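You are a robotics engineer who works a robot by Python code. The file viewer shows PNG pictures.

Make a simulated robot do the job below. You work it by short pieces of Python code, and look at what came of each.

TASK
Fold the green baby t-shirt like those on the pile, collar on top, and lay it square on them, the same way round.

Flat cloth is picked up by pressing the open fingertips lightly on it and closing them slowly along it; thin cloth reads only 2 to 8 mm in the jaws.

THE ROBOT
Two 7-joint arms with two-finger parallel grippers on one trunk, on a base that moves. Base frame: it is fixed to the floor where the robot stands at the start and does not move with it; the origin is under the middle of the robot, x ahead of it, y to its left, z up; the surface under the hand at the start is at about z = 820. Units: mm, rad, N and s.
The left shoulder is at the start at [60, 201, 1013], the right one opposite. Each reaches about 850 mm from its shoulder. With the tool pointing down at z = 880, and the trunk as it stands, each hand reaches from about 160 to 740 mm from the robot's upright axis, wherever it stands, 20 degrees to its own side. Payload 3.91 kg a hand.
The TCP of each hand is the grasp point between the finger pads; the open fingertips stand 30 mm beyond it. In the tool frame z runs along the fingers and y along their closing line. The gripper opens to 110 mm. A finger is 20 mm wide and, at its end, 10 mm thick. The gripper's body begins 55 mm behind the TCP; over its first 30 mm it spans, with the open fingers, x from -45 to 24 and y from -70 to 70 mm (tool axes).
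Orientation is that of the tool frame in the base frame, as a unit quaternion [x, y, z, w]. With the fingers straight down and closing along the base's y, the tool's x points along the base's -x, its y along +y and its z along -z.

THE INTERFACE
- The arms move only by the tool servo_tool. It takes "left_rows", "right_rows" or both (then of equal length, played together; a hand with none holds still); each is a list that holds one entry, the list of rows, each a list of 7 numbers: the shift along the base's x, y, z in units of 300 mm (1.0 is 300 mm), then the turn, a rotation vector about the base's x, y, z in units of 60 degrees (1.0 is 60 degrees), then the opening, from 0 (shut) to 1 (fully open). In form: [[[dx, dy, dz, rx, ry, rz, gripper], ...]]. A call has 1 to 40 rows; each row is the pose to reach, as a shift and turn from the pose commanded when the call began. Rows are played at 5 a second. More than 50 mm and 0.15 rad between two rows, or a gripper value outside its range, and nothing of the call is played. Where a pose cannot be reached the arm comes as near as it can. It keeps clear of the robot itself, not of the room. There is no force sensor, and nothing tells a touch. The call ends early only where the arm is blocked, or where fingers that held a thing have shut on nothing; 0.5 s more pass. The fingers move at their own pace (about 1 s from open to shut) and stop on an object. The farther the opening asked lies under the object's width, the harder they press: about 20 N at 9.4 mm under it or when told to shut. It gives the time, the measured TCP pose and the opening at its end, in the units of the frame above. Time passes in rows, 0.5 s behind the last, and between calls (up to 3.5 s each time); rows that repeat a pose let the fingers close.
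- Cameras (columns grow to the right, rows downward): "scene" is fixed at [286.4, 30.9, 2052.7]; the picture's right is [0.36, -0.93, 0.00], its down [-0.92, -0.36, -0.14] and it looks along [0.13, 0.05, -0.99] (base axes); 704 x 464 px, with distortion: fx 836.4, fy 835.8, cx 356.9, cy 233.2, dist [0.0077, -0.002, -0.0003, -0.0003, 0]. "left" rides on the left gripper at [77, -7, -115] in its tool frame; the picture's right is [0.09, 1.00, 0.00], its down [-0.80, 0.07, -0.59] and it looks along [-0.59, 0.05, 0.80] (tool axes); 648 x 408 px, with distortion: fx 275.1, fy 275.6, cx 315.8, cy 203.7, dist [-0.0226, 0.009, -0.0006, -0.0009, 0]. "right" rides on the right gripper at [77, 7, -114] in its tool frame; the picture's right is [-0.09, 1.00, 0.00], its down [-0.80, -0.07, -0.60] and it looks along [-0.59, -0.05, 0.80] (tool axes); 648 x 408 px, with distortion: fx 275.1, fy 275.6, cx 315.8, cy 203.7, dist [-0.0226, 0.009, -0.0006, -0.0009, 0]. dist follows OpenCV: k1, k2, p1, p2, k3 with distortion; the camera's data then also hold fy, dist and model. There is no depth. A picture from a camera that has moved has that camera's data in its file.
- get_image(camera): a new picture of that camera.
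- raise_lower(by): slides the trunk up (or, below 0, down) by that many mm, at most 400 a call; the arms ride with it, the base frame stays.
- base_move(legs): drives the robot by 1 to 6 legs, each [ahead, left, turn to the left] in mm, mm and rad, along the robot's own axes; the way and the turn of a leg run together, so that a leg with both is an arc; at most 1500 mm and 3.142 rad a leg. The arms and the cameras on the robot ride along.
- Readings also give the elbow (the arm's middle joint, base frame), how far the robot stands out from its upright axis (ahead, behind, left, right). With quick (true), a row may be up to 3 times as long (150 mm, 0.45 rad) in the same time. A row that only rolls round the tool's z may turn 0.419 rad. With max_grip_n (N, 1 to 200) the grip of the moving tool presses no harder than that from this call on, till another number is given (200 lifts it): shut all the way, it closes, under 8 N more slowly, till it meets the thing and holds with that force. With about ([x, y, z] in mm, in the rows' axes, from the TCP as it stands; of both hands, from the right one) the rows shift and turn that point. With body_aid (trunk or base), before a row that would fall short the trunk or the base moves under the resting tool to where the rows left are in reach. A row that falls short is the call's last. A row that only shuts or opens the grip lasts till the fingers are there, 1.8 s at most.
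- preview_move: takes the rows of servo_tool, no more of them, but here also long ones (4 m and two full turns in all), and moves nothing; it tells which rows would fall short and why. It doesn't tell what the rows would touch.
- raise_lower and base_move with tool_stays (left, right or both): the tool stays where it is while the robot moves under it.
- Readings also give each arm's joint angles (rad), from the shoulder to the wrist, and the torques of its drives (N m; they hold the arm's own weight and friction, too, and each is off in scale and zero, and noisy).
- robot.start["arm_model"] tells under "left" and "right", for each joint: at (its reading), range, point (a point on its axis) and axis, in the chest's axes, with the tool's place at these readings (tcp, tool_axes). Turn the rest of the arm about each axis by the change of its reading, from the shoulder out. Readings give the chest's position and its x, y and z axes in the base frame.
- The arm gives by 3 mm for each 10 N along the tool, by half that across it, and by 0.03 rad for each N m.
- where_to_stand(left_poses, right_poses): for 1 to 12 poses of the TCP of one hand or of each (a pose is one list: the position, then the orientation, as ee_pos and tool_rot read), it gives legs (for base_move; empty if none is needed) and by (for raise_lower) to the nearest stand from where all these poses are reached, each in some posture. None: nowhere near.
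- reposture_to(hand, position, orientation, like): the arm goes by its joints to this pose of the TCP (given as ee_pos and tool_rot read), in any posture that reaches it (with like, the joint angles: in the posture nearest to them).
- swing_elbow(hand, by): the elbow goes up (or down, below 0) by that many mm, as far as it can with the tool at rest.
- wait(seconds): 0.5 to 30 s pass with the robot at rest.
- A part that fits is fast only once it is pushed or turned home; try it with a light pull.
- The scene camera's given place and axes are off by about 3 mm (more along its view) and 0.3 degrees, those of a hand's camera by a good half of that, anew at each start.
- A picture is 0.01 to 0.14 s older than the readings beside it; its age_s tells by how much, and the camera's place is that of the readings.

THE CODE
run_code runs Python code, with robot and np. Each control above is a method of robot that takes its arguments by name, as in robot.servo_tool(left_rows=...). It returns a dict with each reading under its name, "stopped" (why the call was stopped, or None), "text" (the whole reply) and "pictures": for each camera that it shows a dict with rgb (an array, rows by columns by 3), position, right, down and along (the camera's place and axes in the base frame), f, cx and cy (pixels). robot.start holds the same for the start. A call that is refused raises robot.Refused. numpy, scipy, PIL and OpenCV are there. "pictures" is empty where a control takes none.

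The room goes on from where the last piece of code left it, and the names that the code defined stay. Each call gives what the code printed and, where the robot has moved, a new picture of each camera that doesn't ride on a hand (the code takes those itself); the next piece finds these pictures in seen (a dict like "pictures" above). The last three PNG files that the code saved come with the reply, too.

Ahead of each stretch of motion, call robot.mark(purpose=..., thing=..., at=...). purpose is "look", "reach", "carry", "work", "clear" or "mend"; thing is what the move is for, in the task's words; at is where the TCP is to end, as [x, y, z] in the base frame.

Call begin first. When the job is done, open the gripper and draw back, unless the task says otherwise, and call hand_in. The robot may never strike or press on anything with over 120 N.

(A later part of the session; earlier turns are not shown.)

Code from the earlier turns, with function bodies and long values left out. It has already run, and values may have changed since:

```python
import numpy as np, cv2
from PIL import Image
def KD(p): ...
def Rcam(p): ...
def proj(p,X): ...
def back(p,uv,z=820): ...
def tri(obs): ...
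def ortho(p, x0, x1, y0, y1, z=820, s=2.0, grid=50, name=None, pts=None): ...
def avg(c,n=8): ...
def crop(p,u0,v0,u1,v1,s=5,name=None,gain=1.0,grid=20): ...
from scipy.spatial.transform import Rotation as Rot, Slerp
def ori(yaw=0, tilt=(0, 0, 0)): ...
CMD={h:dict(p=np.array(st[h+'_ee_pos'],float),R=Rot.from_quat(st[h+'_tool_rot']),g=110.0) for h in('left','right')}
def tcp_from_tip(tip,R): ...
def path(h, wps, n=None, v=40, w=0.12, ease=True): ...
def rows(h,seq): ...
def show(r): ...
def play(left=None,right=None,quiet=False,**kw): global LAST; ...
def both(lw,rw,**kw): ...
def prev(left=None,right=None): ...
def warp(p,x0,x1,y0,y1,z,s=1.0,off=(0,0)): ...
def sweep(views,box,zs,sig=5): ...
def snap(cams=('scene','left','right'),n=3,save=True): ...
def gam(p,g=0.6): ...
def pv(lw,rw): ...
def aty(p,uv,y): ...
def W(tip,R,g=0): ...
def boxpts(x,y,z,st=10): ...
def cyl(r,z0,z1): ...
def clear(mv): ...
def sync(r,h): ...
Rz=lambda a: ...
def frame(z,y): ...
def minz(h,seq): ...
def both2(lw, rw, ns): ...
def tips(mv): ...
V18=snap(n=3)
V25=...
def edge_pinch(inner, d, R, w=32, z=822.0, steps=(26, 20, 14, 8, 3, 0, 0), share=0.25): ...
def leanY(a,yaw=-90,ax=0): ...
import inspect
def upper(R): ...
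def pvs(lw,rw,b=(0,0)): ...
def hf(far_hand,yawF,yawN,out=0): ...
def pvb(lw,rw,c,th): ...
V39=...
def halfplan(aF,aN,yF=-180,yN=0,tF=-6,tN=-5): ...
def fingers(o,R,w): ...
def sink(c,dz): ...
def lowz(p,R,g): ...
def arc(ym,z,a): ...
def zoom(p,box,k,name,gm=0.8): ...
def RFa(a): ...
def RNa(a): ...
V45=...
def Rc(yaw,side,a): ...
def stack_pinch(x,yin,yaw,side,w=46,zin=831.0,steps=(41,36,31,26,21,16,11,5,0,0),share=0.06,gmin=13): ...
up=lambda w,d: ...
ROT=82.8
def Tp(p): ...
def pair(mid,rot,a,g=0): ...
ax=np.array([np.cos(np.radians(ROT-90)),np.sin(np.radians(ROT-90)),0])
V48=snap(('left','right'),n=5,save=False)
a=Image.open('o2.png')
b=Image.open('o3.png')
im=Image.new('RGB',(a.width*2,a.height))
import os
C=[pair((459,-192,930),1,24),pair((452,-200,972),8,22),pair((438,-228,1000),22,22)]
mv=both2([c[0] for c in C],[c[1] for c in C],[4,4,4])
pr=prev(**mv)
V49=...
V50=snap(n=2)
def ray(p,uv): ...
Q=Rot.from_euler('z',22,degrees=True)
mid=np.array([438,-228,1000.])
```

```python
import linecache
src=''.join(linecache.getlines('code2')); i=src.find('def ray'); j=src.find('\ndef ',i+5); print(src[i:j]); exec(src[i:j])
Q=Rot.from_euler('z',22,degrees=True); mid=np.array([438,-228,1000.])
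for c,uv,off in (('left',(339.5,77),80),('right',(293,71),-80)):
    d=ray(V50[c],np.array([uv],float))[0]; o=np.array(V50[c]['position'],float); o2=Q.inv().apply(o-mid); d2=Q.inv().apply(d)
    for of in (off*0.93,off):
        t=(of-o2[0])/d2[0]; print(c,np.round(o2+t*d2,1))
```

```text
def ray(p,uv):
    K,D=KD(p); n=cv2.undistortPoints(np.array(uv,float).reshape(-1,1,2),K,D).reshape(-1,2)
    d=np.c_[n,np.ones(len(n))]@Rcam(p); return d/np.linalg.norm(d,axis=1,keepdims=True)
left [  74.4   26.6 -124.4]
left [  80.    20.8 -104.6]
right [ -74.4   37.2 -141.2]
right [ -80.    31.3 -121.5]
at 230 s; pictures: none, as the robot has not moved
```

```python
sc=V39['scene']
print('collar tip',tri([(sc,proj(sc,np.array([[440,-394,860.]]))[0]),(V25['right'],(1178/2,49/2)),(V50['right'],(152/2,271/2)),(V45['right'],(168/2,459/2))]))
print('sun',tri([(sc,proj(sc,np.array([[318,-419.5,860.]]))[0]),(V25['right'],proj(V25['right'],np.array([[321.5,-418,858.]]))[0]),(V18['right'],proj(V18['right'],np.array([[321,-418,858.]]))[0])]))
f0=np.array([266,-411,0.])
def S(s,z,a,g=0,dy=0): return pair(f0+ax*s+[0,dy,z],ROT,a,g)
C=[pair((385,-305,1012),48,22),pair((318,-388,1012),74,23),S(30,1003,24)]
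mv=both2([c[0] for c in C],[c[1] for c in C],[6,6,6])
print(tips(mv),clear(mv))
pr=prev(**mv)
L2=[S(36,982,26),S(72,963,30),S(101,934,34),S(121,899,38),S(129,872,40)]
pv([c[0] for c in C+L2],[c[1] for c in C+L2])
```

```text
collar tip (array([ 441.6222647 , -397.71178458,  851.67841763]), [array([ 0.6, -0.2]), array([1.7, 0.6]), array([ 1.2, -0.5]), array([ 1. , -0.3])])
sun (array([ 318.14723337, -421.8230401 ,  853.24027652]), [array([-0.2, -0. ]), array([ 0.5, -0.3]), array([-0.1,  0.4])])
[122, 122, 122, 122, 122, 123, 122, 122, 122, 122, 122, 123, 123, 123, 123, 123, 123, 123] [31, 31, 31, 31, 31, 32, 31, 31, 31, 31, 31, 32, 32, 32, 32, 32, 32, 32]
every row is in reach
every row is in reach
at 230 s; pictures: scene
```

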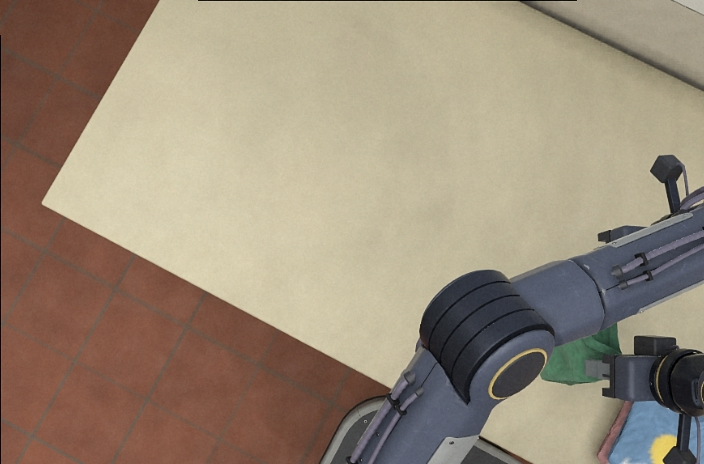

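```python
f0=np.array([265,-413,0.])
C=[pair((385,-305,1008),48,22),pair((318,-390,1006),74,23),S(31,995,24)]
mv=both2([c[0] for c in C],[c[1] for c in C],[6,6,6])
pr=prev(**mv)
if 'every row' in pr['text']:
    robot.mark(purpose='carry',thing='folded green t-shirt',at=list(map(float,S(129,866,40)[0][0])))
    play(**mv)
    V51=snap()
    a=ortho(V51['left'],220,480,-560,-290,z=853,s=2.8,grid=20)
    b=ortho(V51['right'],220,480,-560,-290,z=853,s=2.8,grid=20)
    im=Image.new('RGB',(a.width*2,a.height)); im.paste(a,(0,0)); im.paste(b,(a.width,0)); im.save('o1.png')
```

```text
every row is in reach
left [316.6, -357.4, 1023.1] err [-0.7 -1.9  0.8] rot err 0.003 w 7.0 elbow [291.0, -105.0, 1368.0]
   q [-0.511, 0.93, 0.258, 1.496, -0.138, 1.232, -0.695] tq [-3.75, -22.97, 2.76, -4.18, 0.19, 0.34, -0.15]
right [297.5, -483.4, 1022.5] err [-0.8 -1.6  0.1] rot err 0.005 w 7.8 elbow [139.0, -613.0, 1385.0]
   q [0.501, 0.499, 0.578, 1.906, -0.473, 1.312, -1.141] tq [-4.16, -12.26, 3.29, -3.09, 0.2, 0.42, -0.01]
t 234.4 stopped None chest [-17.7, -218.2, 1132.3]
at 235 s; pictures: scene, left.png, right.png, o1.png
```

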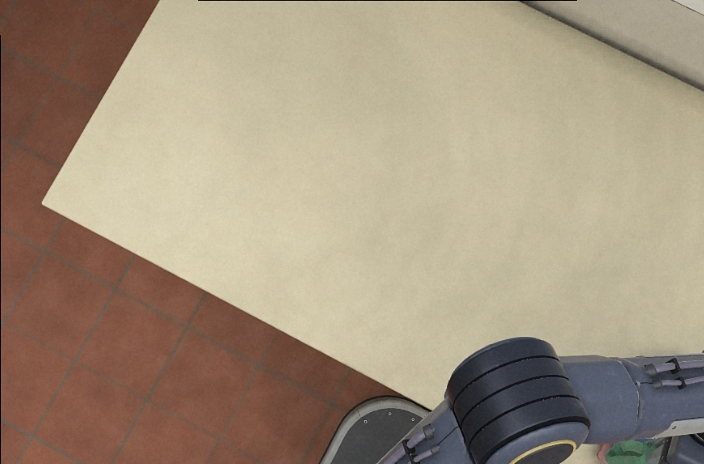

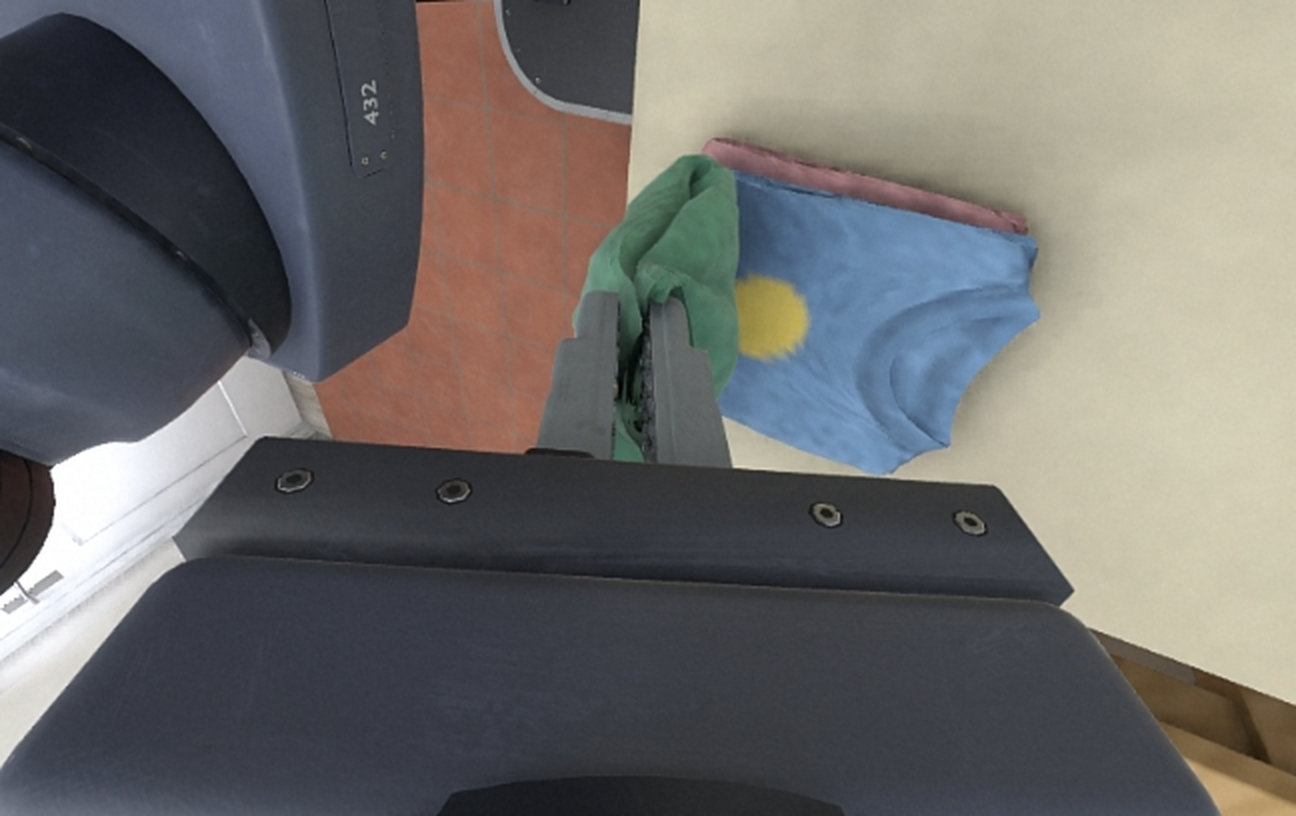

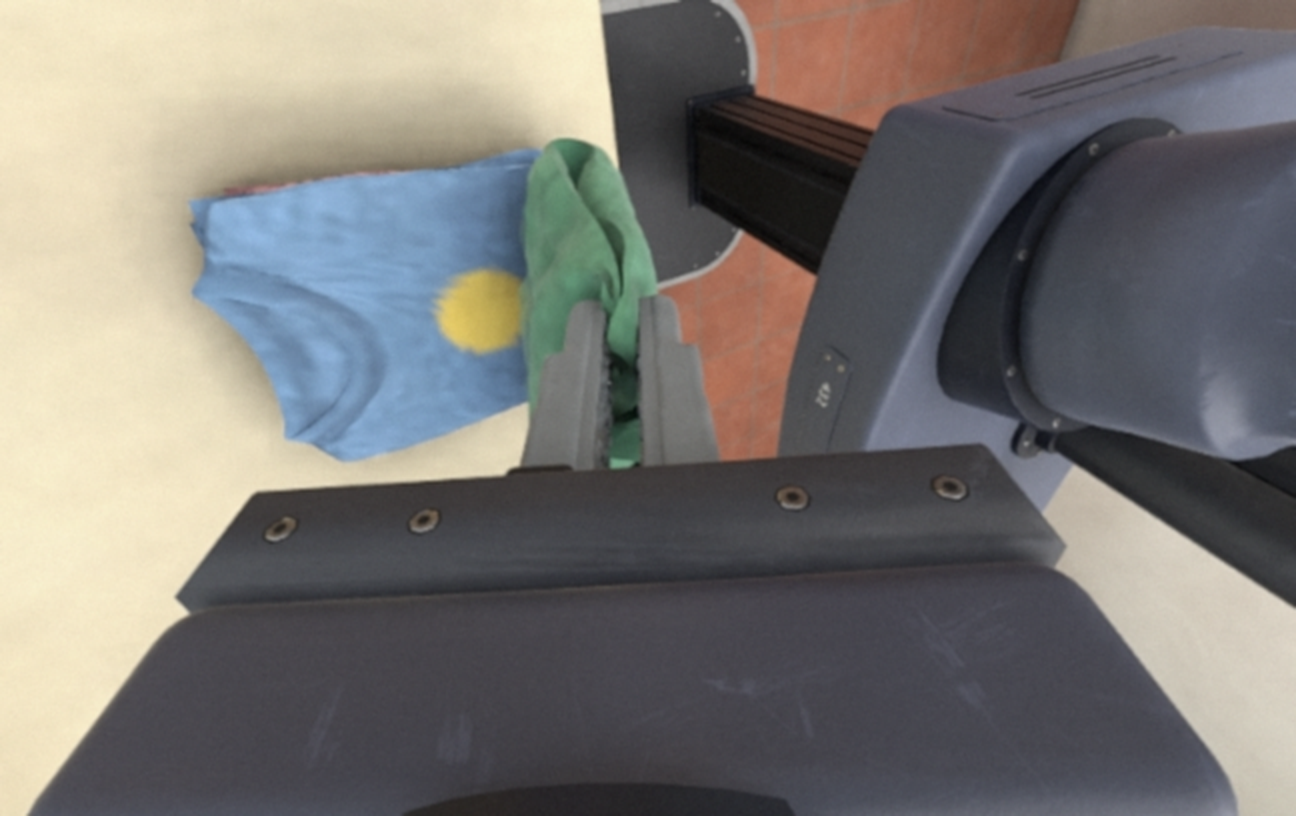

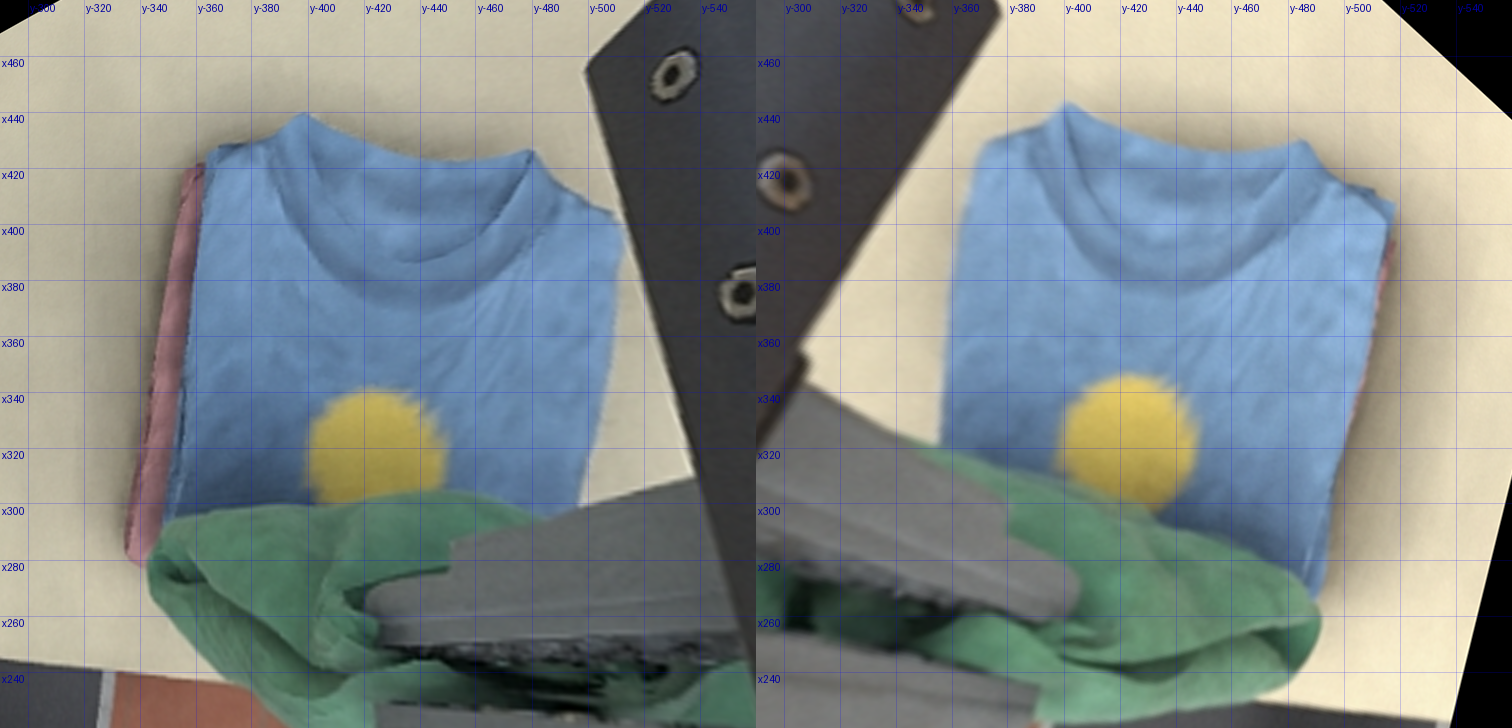

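```python
ROT=81.9; f0=np.array([266,-414.5,0.]); ax=np.array([np.cos(np.radians(-8.5)),np.sin(np.radians(-8.5)),0])
L2=[S(29,975,25),S(66,959,30),S(99,928,34),S(120,893,38),S(128,868,40)]
mv=both2([c[0] for c in L2],[c[1] for c in L2],[3,4,4,4,4])
print(minz('left',mv['left']),minz('right',mv['right']),clear(mv)[-1])
pr=prev(**mv)
def two(V,z,name='o1.png',x0=220,x1=480,y0=-560,y1=-290,s=2.8,pts=None):
    a=ortho(V['left'],x0,x1,y0,y1,z=z,s=s,grid=20,pts=pts); b=ortho(V['right'],x0,x1,y0,y1,z=z,s=s,grid=20,pts=pts)
    im=Image.new('RGB',(a.width*2,a.height)); im.paste(a,(0,0)); im.paste(b,(a.width,0)); im.save(name)
BL=[(441,-400),(428,-483),(428,-367),(404,-515),(277,-348),(256,-489)]
if 'every row' in pr['text']:
    play(**mv)
    V52=snap()
    two(V52,862,pts=BL)
```

```text
886 886 32
every row is in reach
left [421.4, -375.2, 891.2] err [-0.7 -1.8  0.4] rot err 0.002 w 7.0 elbow [363.0, -168.0, 1184.0]
   q [-0.368, 1.539, 0.229, 0.71, -0.133, 1.641, -0.944] tq [-5.83, -28.97, 2.52, -4.15, 0.37, 0.43, -0.06]
right [400.3, -500.6, 891.0] err [-0.8 -1.2  0. ] rot err 0.005 w 7.8 elbow [282.0, -609.0, 1231.0]
   q [0.374, 1.126, 0.398, 1.257, -0.559, 1.566, -1.213] tq [-6.28, -18.07, 3.68, -1.94, 0.26, 0.55, 0.01]
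t 241.4 stopped None chest [-16.8, -218.4, 1132.3]
at 242 s; pictures: scene, left.png, right.png, o1.png
```

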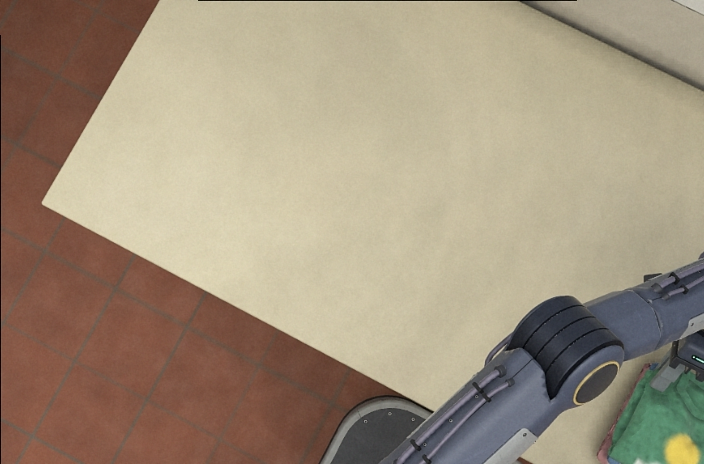

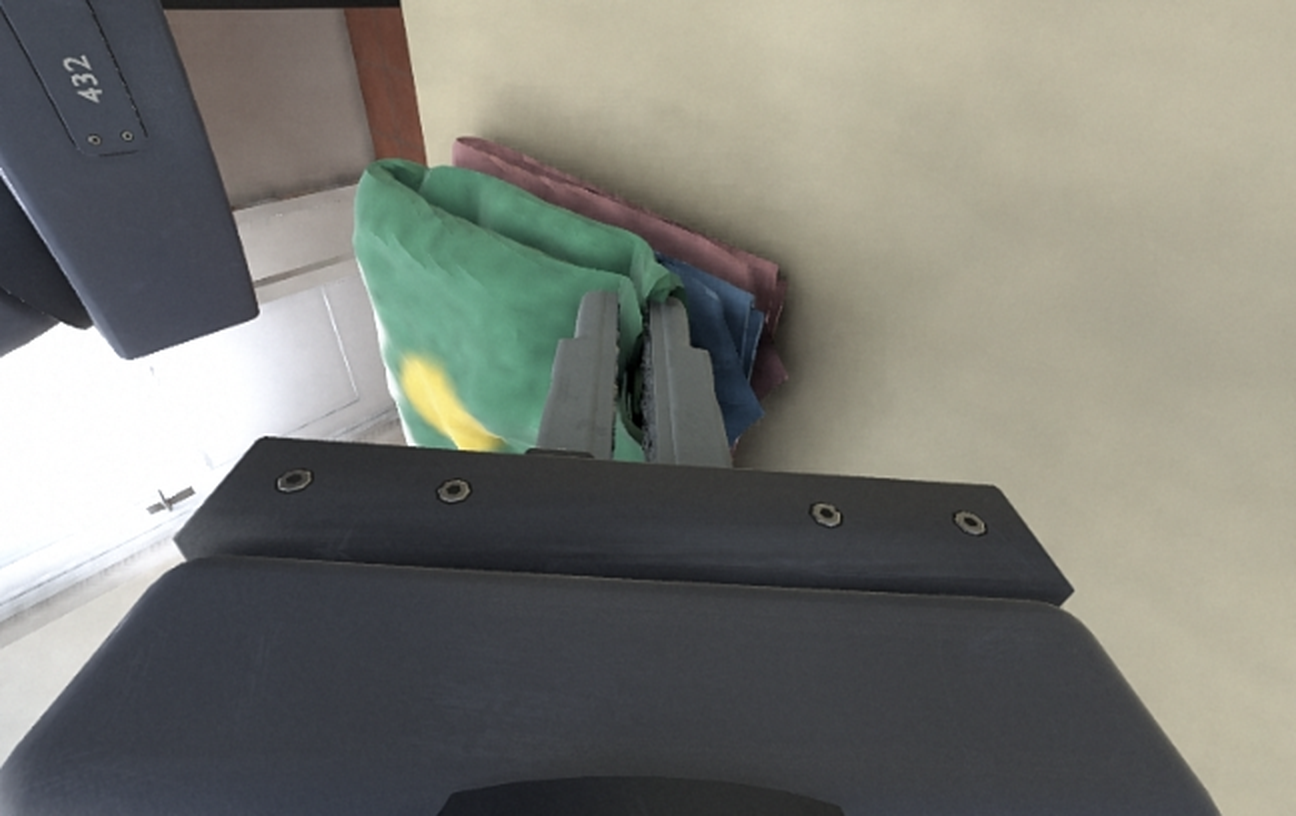

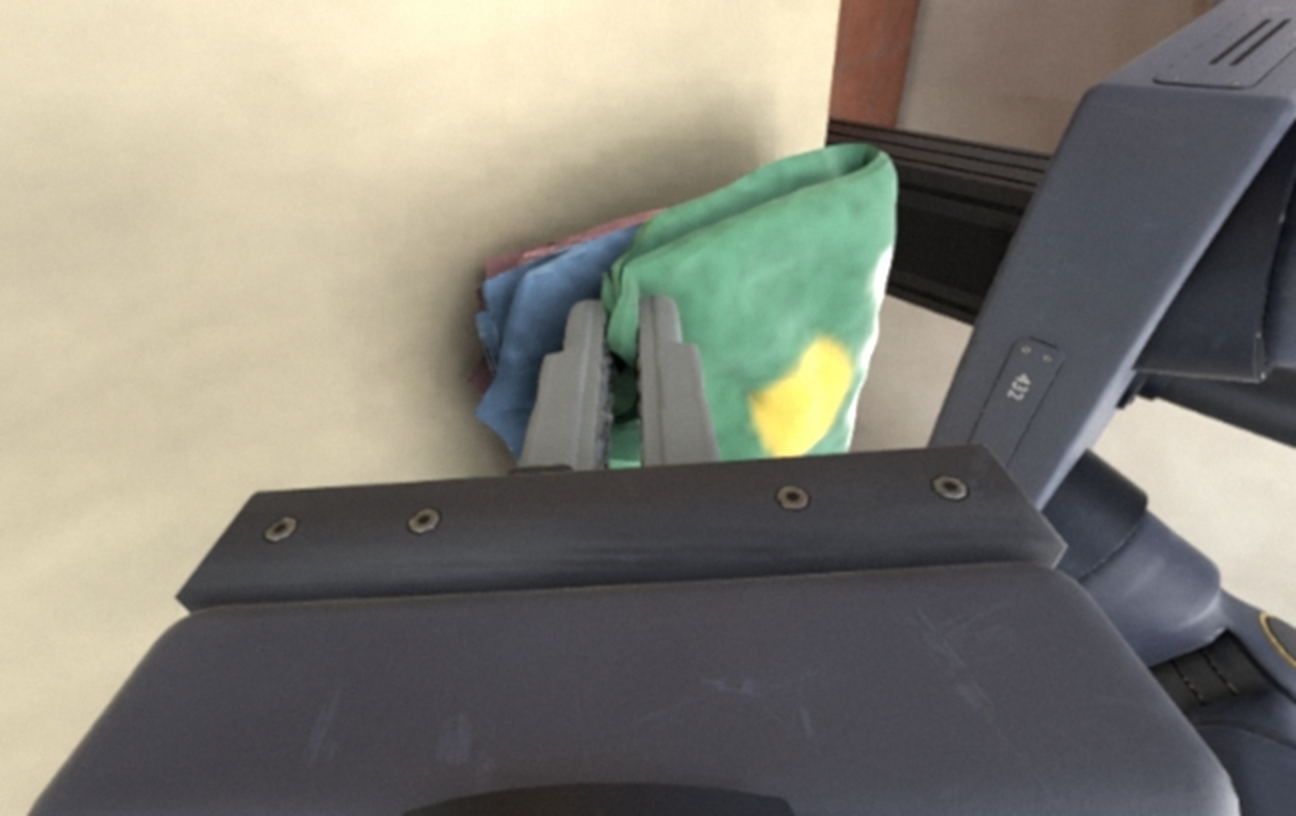

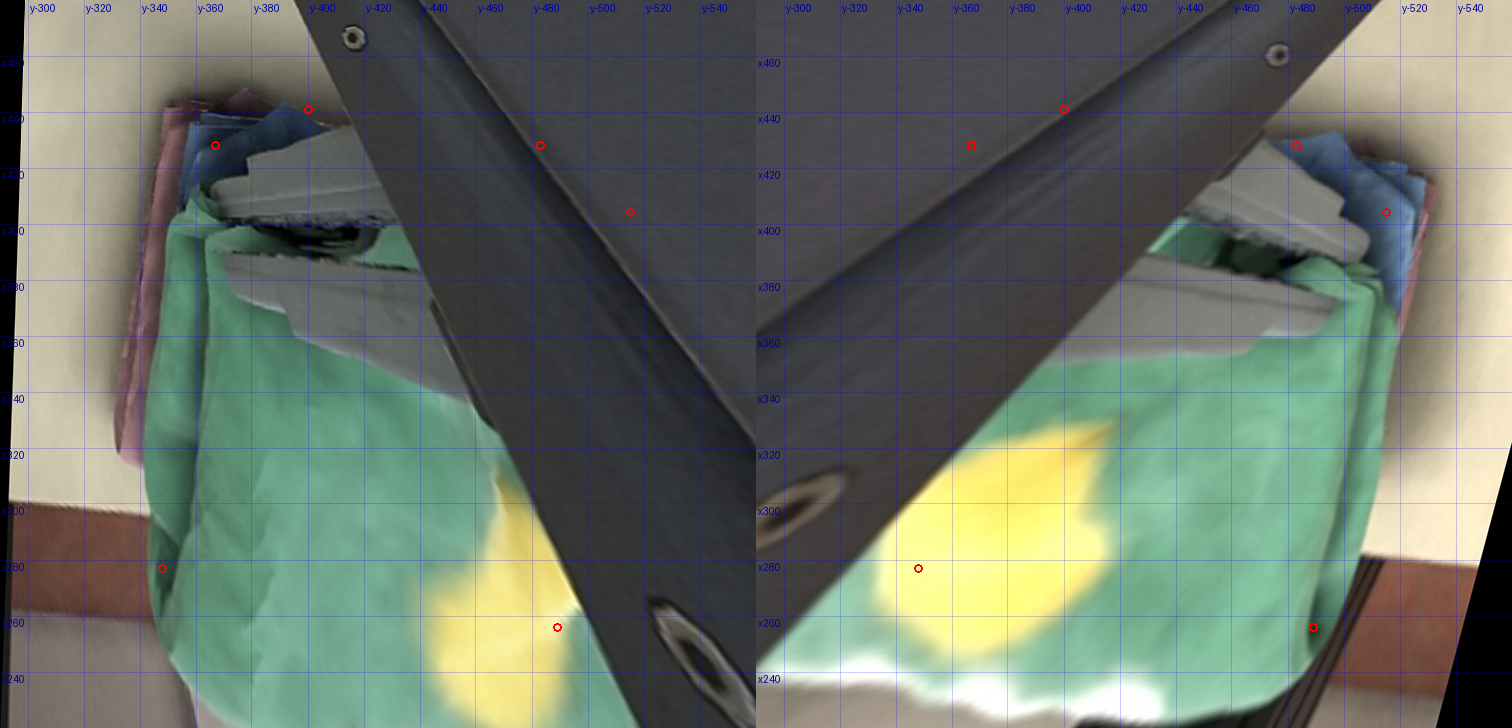

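```python
a=ortho(V39['scene'],250,460,-480,-320,z=850,s=4.5,grid=20); b=ortho(V52['scene'],250,460,-480,-320,z=866,s=4.5,grid=20)
im=Image.new('RGB',(a.width*2,a.height)); im.paste(a,(0,0)); im.paste(b,(a.width,0)); im.save('o1.png')
sc=V52['scene']
print('sun',tri([(sc,(681,448)),(V52['left'],(440/2,402/2)),(V52['right'],(803/2,400/2))]))
for c,uv in (('left',(372/2,166/2)),('right',(884/2,152/2))):
    for z in (864,870,876): print(c,z,np.round(back(V52[c],np.array([uv]),z=z),1))
```

```text
sun (array([ 324.40567416, -424.22567295,  890.23176893]), [array([-0.1,  2.6]), array([6.3, 0.7]), array([3. , 4.3])])
left 864 [[ 256.6 -347.6  864. ]]
left 870 [[ 269.1 -345.2  870. ]]
left 876 [[ 281.5 -342.7  876. ]]
right 864 [[ 244.5 -488.6  864. ]]
right 870 [[ 255.4 -494.2  870. ]]
right 876 [[ 266.3 -499.8  876. ]]
at 242 s; pictures: o1.png
```

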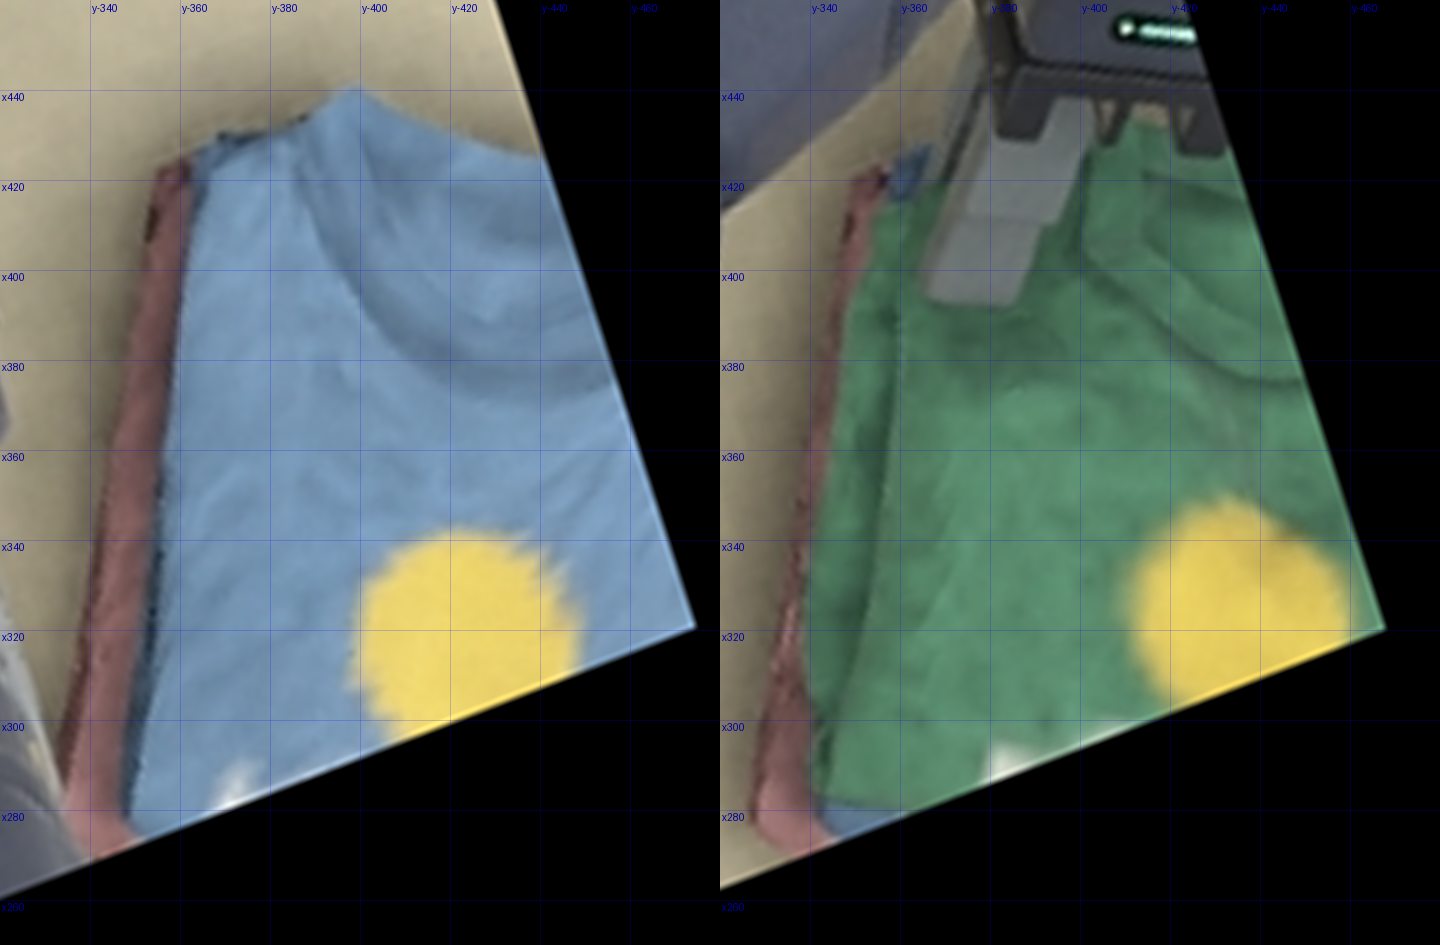

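```python
l0,r0=S(129,862,41)
g=22; out=[]
for w0 in (l0,r0):
    R=w0[1]; t=w0[0]+R.apply([0,0,30]); z=R.apply([0,0,1]); t2=t+upper(R)*(g-8)/2
    out.append((W(t,R,0),W(t2,R,g),t2,z,R))
lE,rE=S(150,950,15,g=30)
lM,rM=S(156,902,33,g=g)
lw=[out[0][0],out[0][1],out[0][1],W(out[0][2]-out[0][3]*22,out[0][4],g),lM,lE]
rw=[out[1][0],out[1][1],out[1][1],W(out[1][2]-out[1][3]*22,out[1][4],g),rM,rE]
mv=both2(lw,rw,[2,4,1,4,3,4])
print(clear(mv))
pr=prev(**mv)
if 'every row' in pr['text']:
    robot.mark(purpose='clear',thing='folded green t-shirt on the pile',at=list(map(float,lE[0])))
    play(**mv)
    V53=snap()
    two(V53,868,pts=BL)
```

```text
[32, 32, 32, 32, 32, 32, 32, 32, 33, 34, 35, 34, 32, 32, 31, 31, 31, 32]
every row is in reach
left [432.0, -377.0, 979.0] err [-0.5 -2.   0.2] rot err 0.005 w 30.0 elbow [324.0, -139.0, 1313.0]
   q [-0.482, 1.143, 0.173, 1.138, -0.255, 1.264, -0.834] tq [-4.63, -27.36, 2.73, -4.51, 0.12, 0.06, -0.19]
right [410.5, -502.4, 978.6] err [-1.  -1.4 -0.4] rot err 0.003 w 30.0 elbow [205.0, -619.0, 1335.0]
   q [0.419, 0.742, 0.511, 1.593, -0.616, 1.241, -1.154] tq [-5.27, -14.93, 4.02, -3.29, 0.24, 0.32, -0.09]
t 246.0 stopped None chest [-17.4, -218.4, 1132.2]
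at 246 s; pictures: scene, left.png, right.png, o1.png
```

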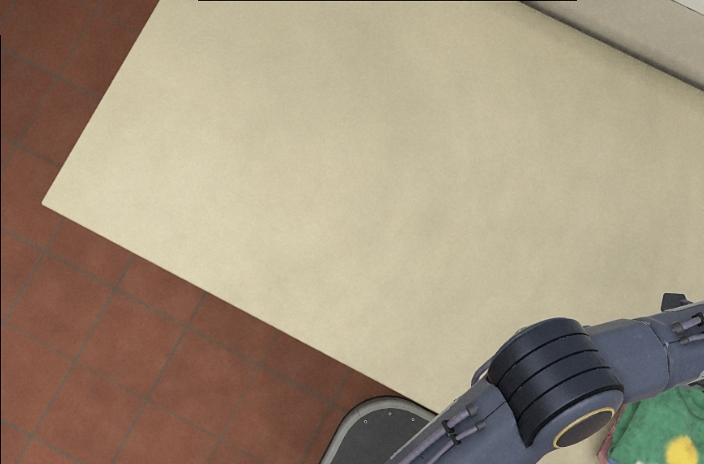

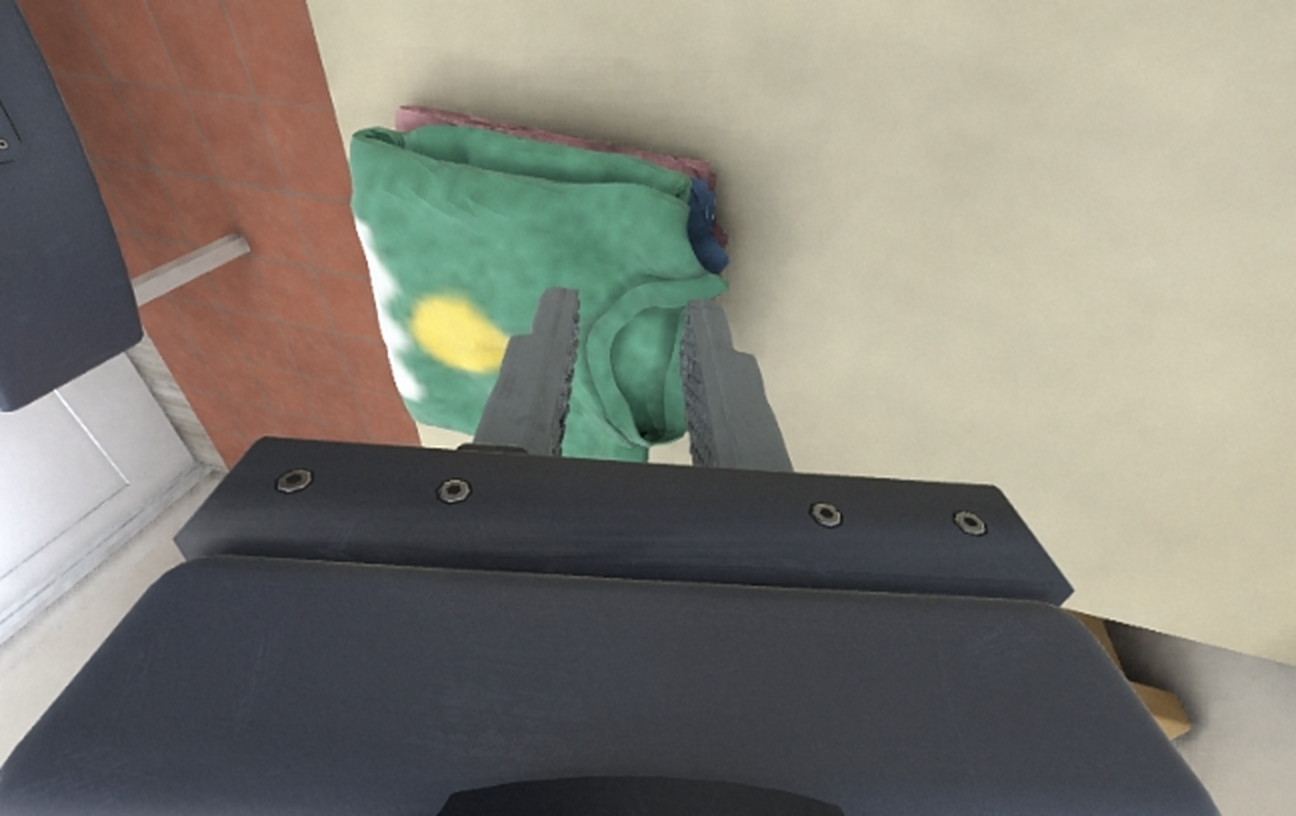

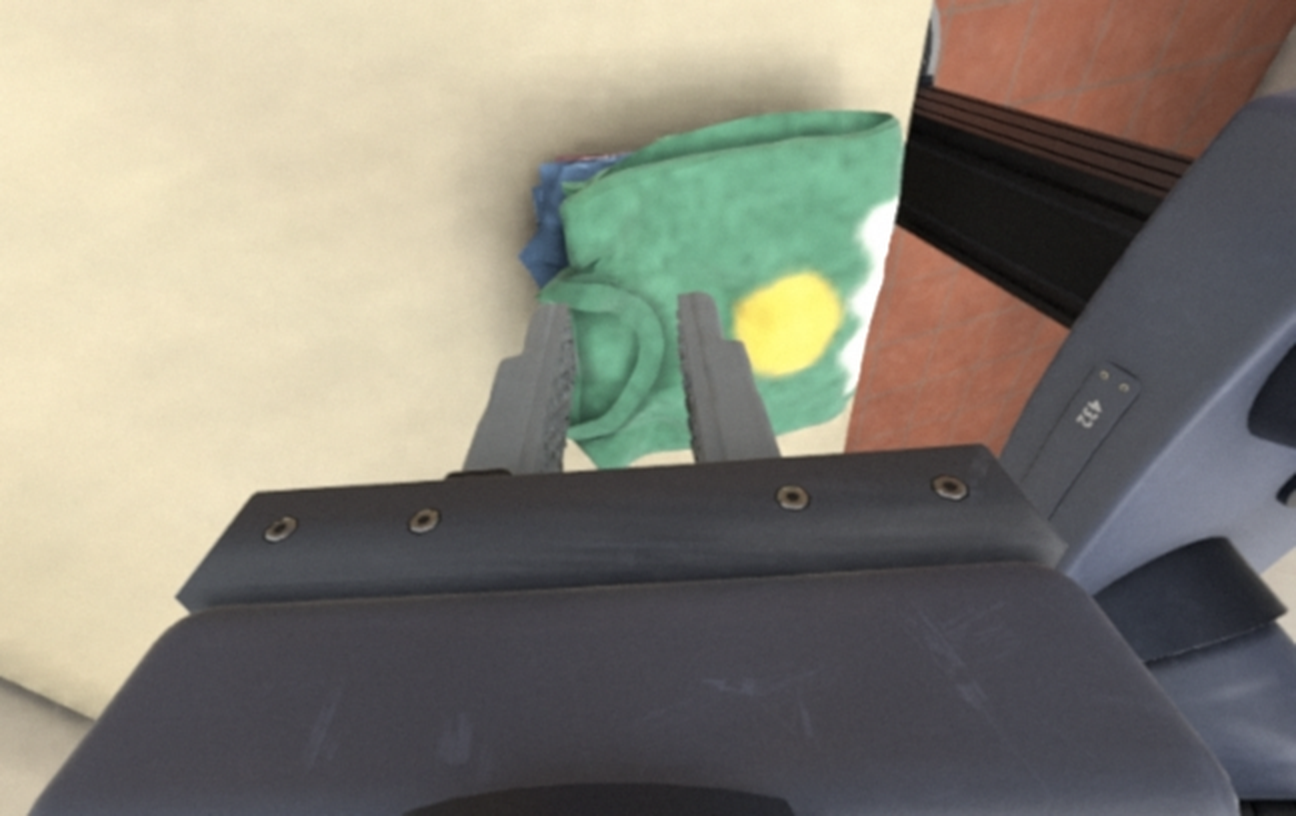

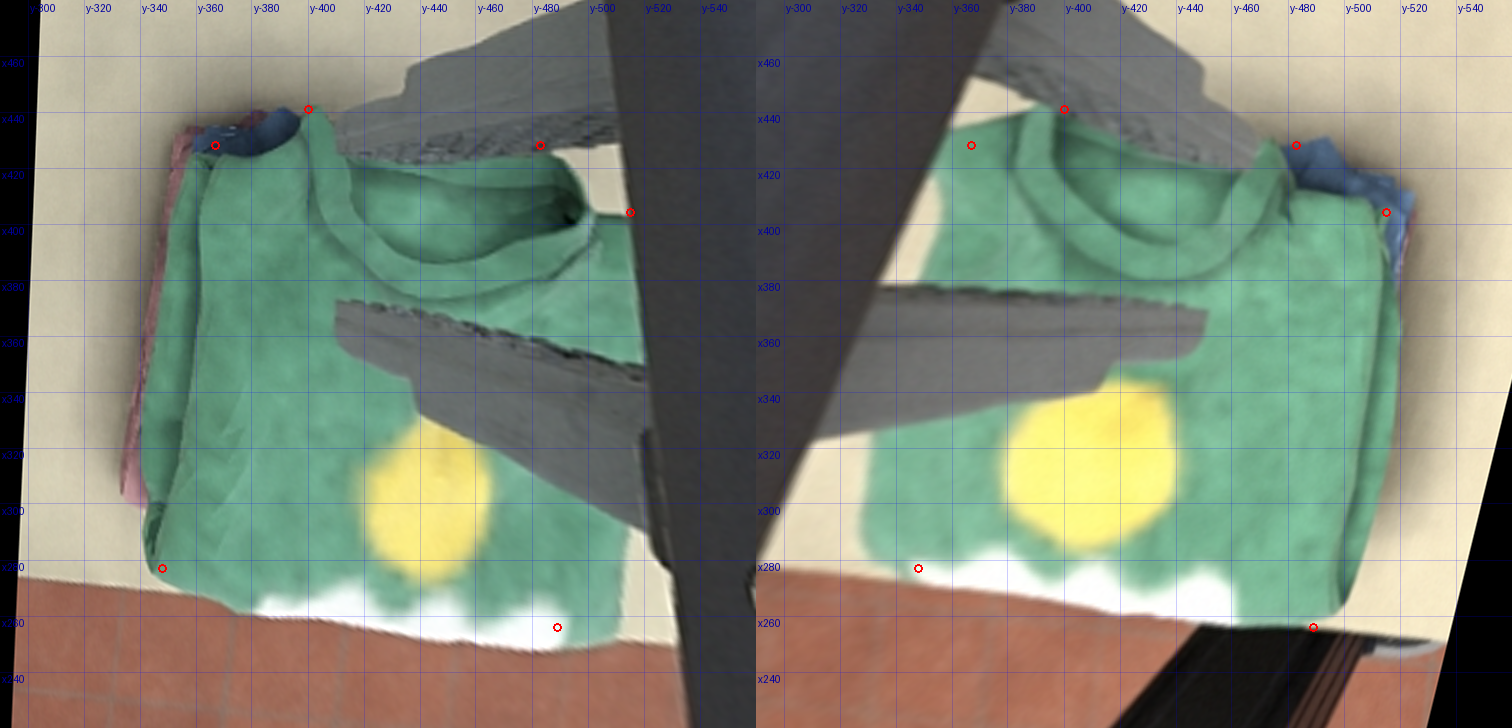

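```python
def sun(p,box=None):
    rgb=p['rgb'].astype(int); m=(rgb[...,0]>190)&(rgb[...,1]>165)&(rgb[...,0]-rgb[...,2]>75)
    n,l,st,c=cv2.connectedComponentsWithStats(m.astype(np.uint8)); k=1+np.argmax(st[1:,4]); return c[k],st[k]
for c in V53: print(c,sun(V53[c]))
print('sun',tri([(V53['scene'],(682.5,450)),(V53['left'],(462/2,333/2)),(V53['right'],sun(V53['right'])[0])]))
L,Rr=V53['left'],V53['right']
for nm,a,b in (('collar front low',(590,365),(662,348)),('collar tip L',(726,286),(568,432)),('shoulder L',(688,205),(600,468)),('fold corner L',(353,140),(845,415)),('fold corner R',(412,420),(898,122))):
    print(nm,tri([(L,np.array(a)/2),(Rr,np.array(b)/2)]))
zoom(L,(165,40,385,240),6,'o2.png'); zoom(Rr,(245,40,465,240),6,'o3.png')
```

```text
scene (array([681.18022329, 452.24401914]), array([667, 438,  30,  26, 627], dtype=int32))
left (array([228.7800905, 167.2959276]), array([ 207,  150,   46,   35, 1105], dtype=int32))
right (array([393.48657188, 161.36334913]), array([ 368,  137,   52,   50, 1899], dtype=int32))
sun (array([ 323.55519264, -427.20639063,  888.7982457 ]), [array([-0.1,  1.9]), array([3.8, 0.3]), array([1.3, 1.9])])
collar front low (array([ 383.88354265, -438.73549058,  886.79051322]), [array([1.2, 0.1]), array([ 1.2, -0.1])])
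collar tip L (array([ 441.34550777, -399.46554118,  874.66536978]), [array([-1.1, -0.2]), array([-0.9,  0.2])])
shoulder L (array([ 429.16668888, -366.73478792,  876.53730819]), [array([3.9, 0.7]), array([ 2.7, -0.4])])
fold corner L (array([ 286.99795528, -343.33112423,  881.97496275]), [array([-0.1,  0. ]), array([-0.1, -0. ])])
fold corner R (array([ 263.88331978, -498.98641929,  877.91333471]), [array([ 2.7, -0.5]), array([4. , 0.2])])
at 246 s; pictures: o2.png, o3.png
```

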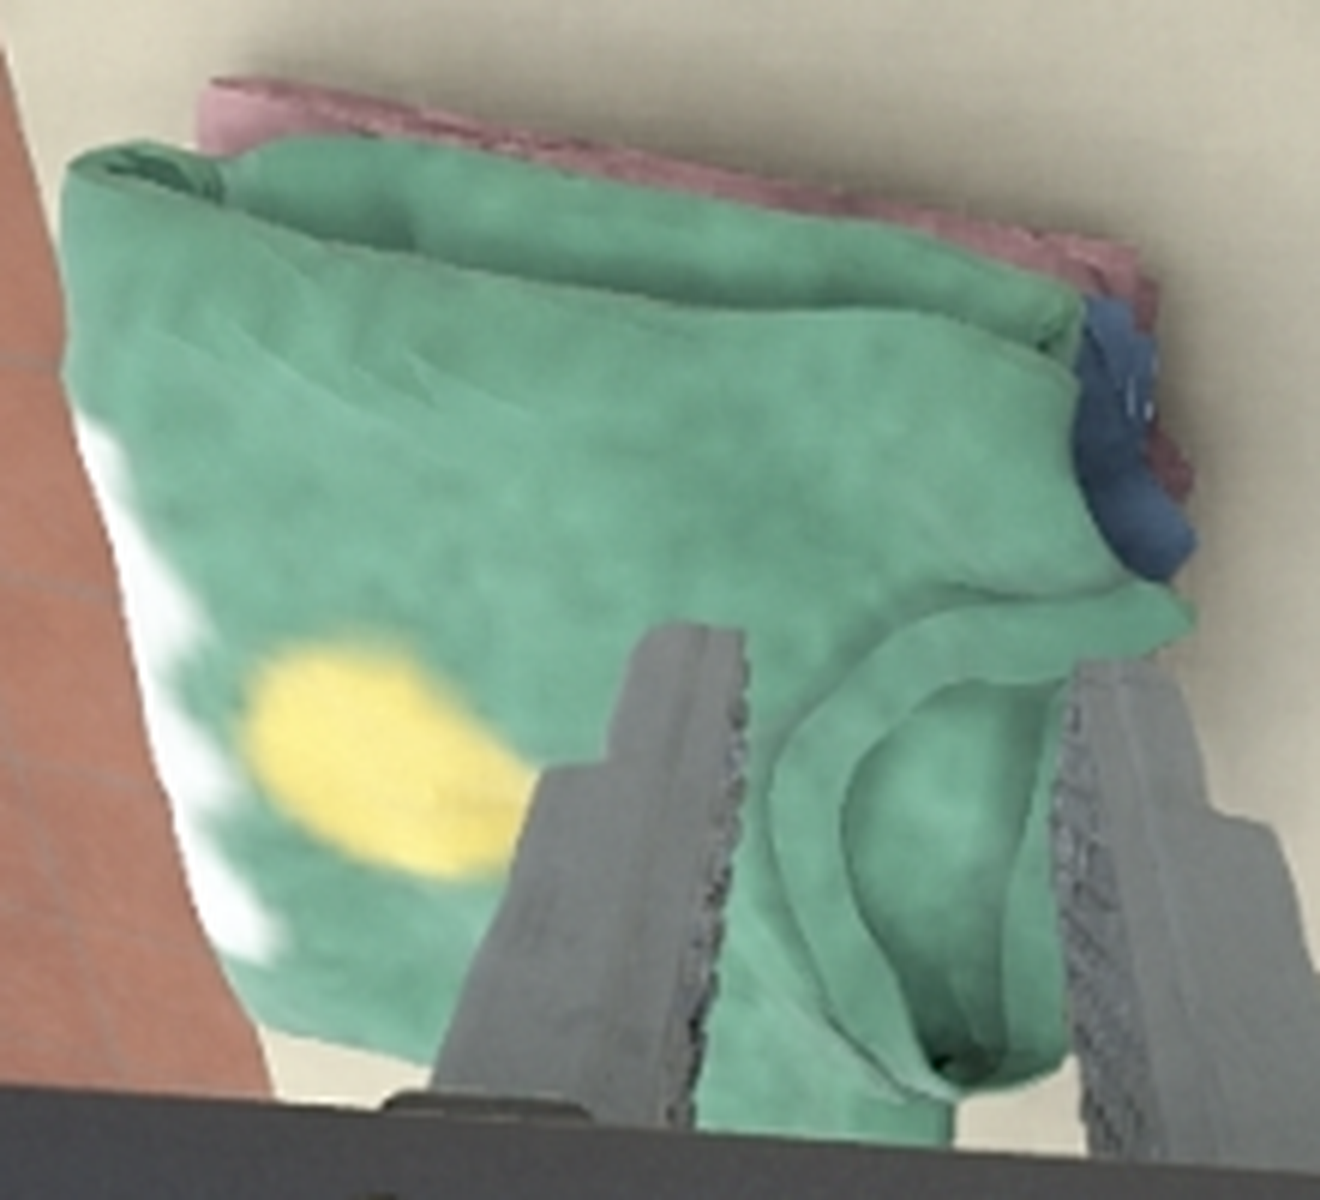

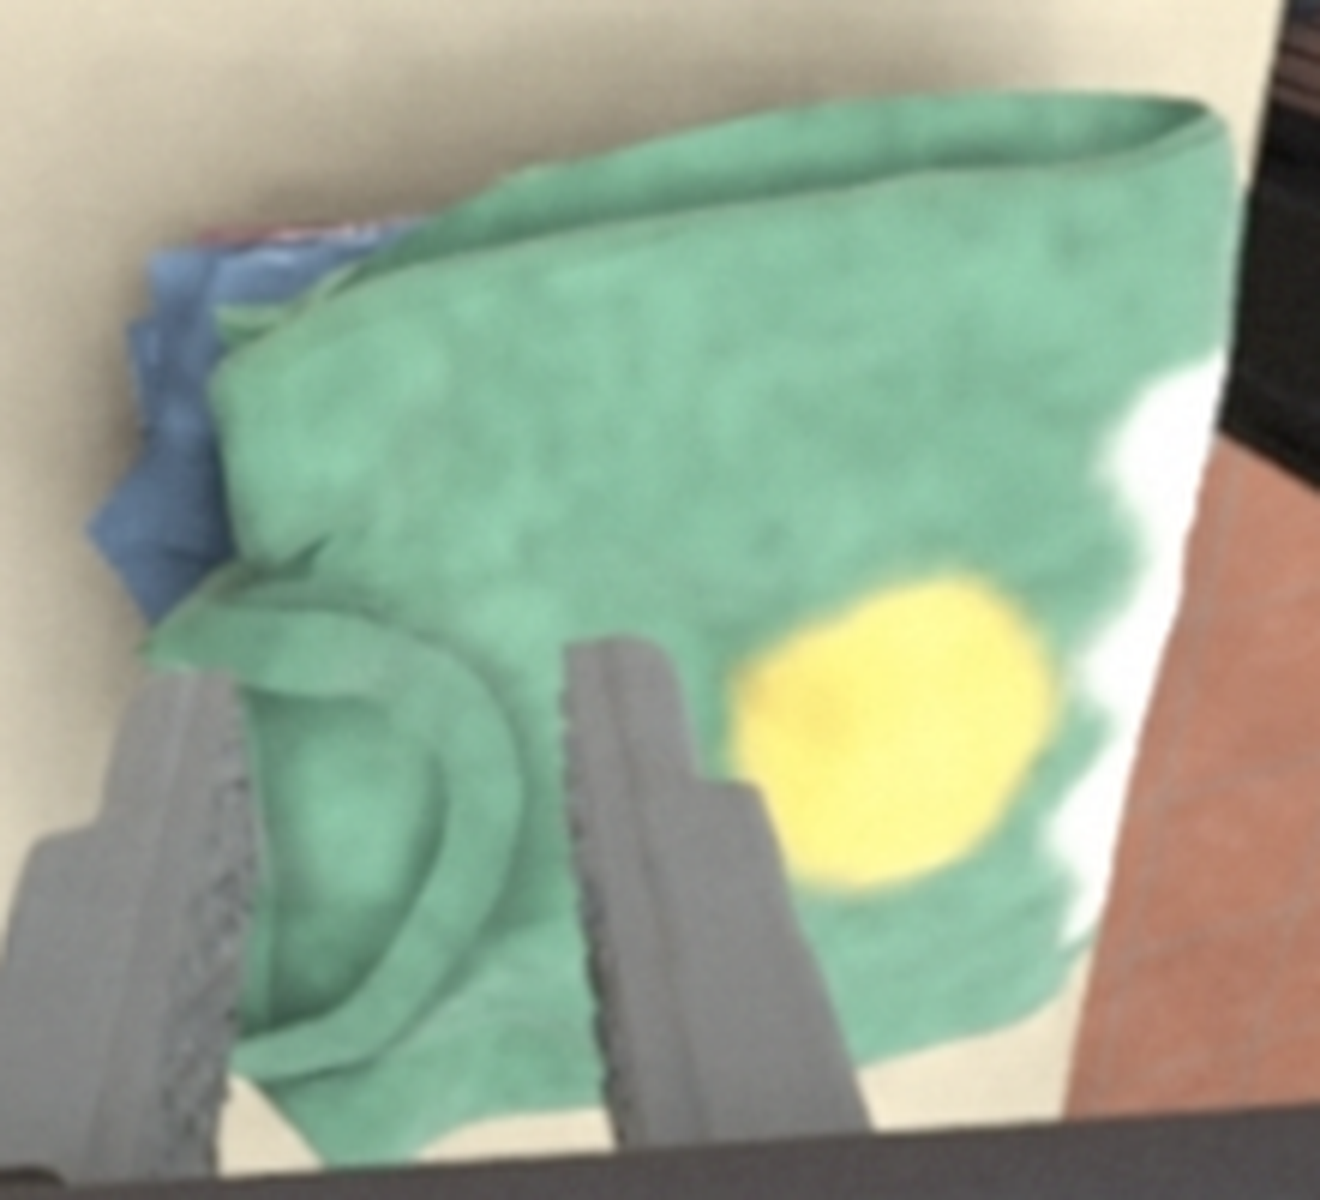

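```python
lw=[W((405,-310,1000),ori(-100,(0,8,0)),80),W((390,-190,1030),ori(-100,(0,0,0)),110)]
rw=[W((395,-515,1000),ori(82,(0,8,0)),80),W((385,-535,1030),ori(82,(0,0,0)),110)]
mv=both2(lw,rw,[4,5])
print(clear(mv))
pr=prev(**mv)
if 'every row' in pr['text']:
    robot.mark(purpose='clear',thing='folded green t-shirt on the pile',at=list(map(float,lw[-1][0])))
    play(**mv)
    V54=snap()
    ortho(V54['right'],220,480,-560,-290,z=878,s=3.5,grid=20,pts=BL,name='o1.png')
```

```text
[41, 53, 66, 81, 105, 131, 159, 189, 221]
every row is in reach
left [389.6, -191.4, 1060.8] err [-0.4 -1.4  0.8] rot err 0.004 w 109.9 elbow [213.0, 8.0, 1433.0]
   q [-0.379, 0.485, 0.101, 1.859, -0.429, 1.007, -0.894] tq [-3.59, -14.86, 2.2, -5.07, -0.27, 0.07, -0.11]
right [384.6, -536.6, 1059.7] err [-0.4 -1.6 -0.3] rot err 0.004 w 109.9 elbow [112.0, -599.0, 1406.0]
   q [0.489, 0.389, 0.552, 1.799, -0.628, 1.11, -1.197] tq [-3.75, -12.49, 3.25, -3.9, 0.01, -0.01, -0.04]
t 248.4 stopped None chest [-17.6, -217.9, 1132.2]
at 248 s; pictures: scene, left.png, right.png, o1.png
```

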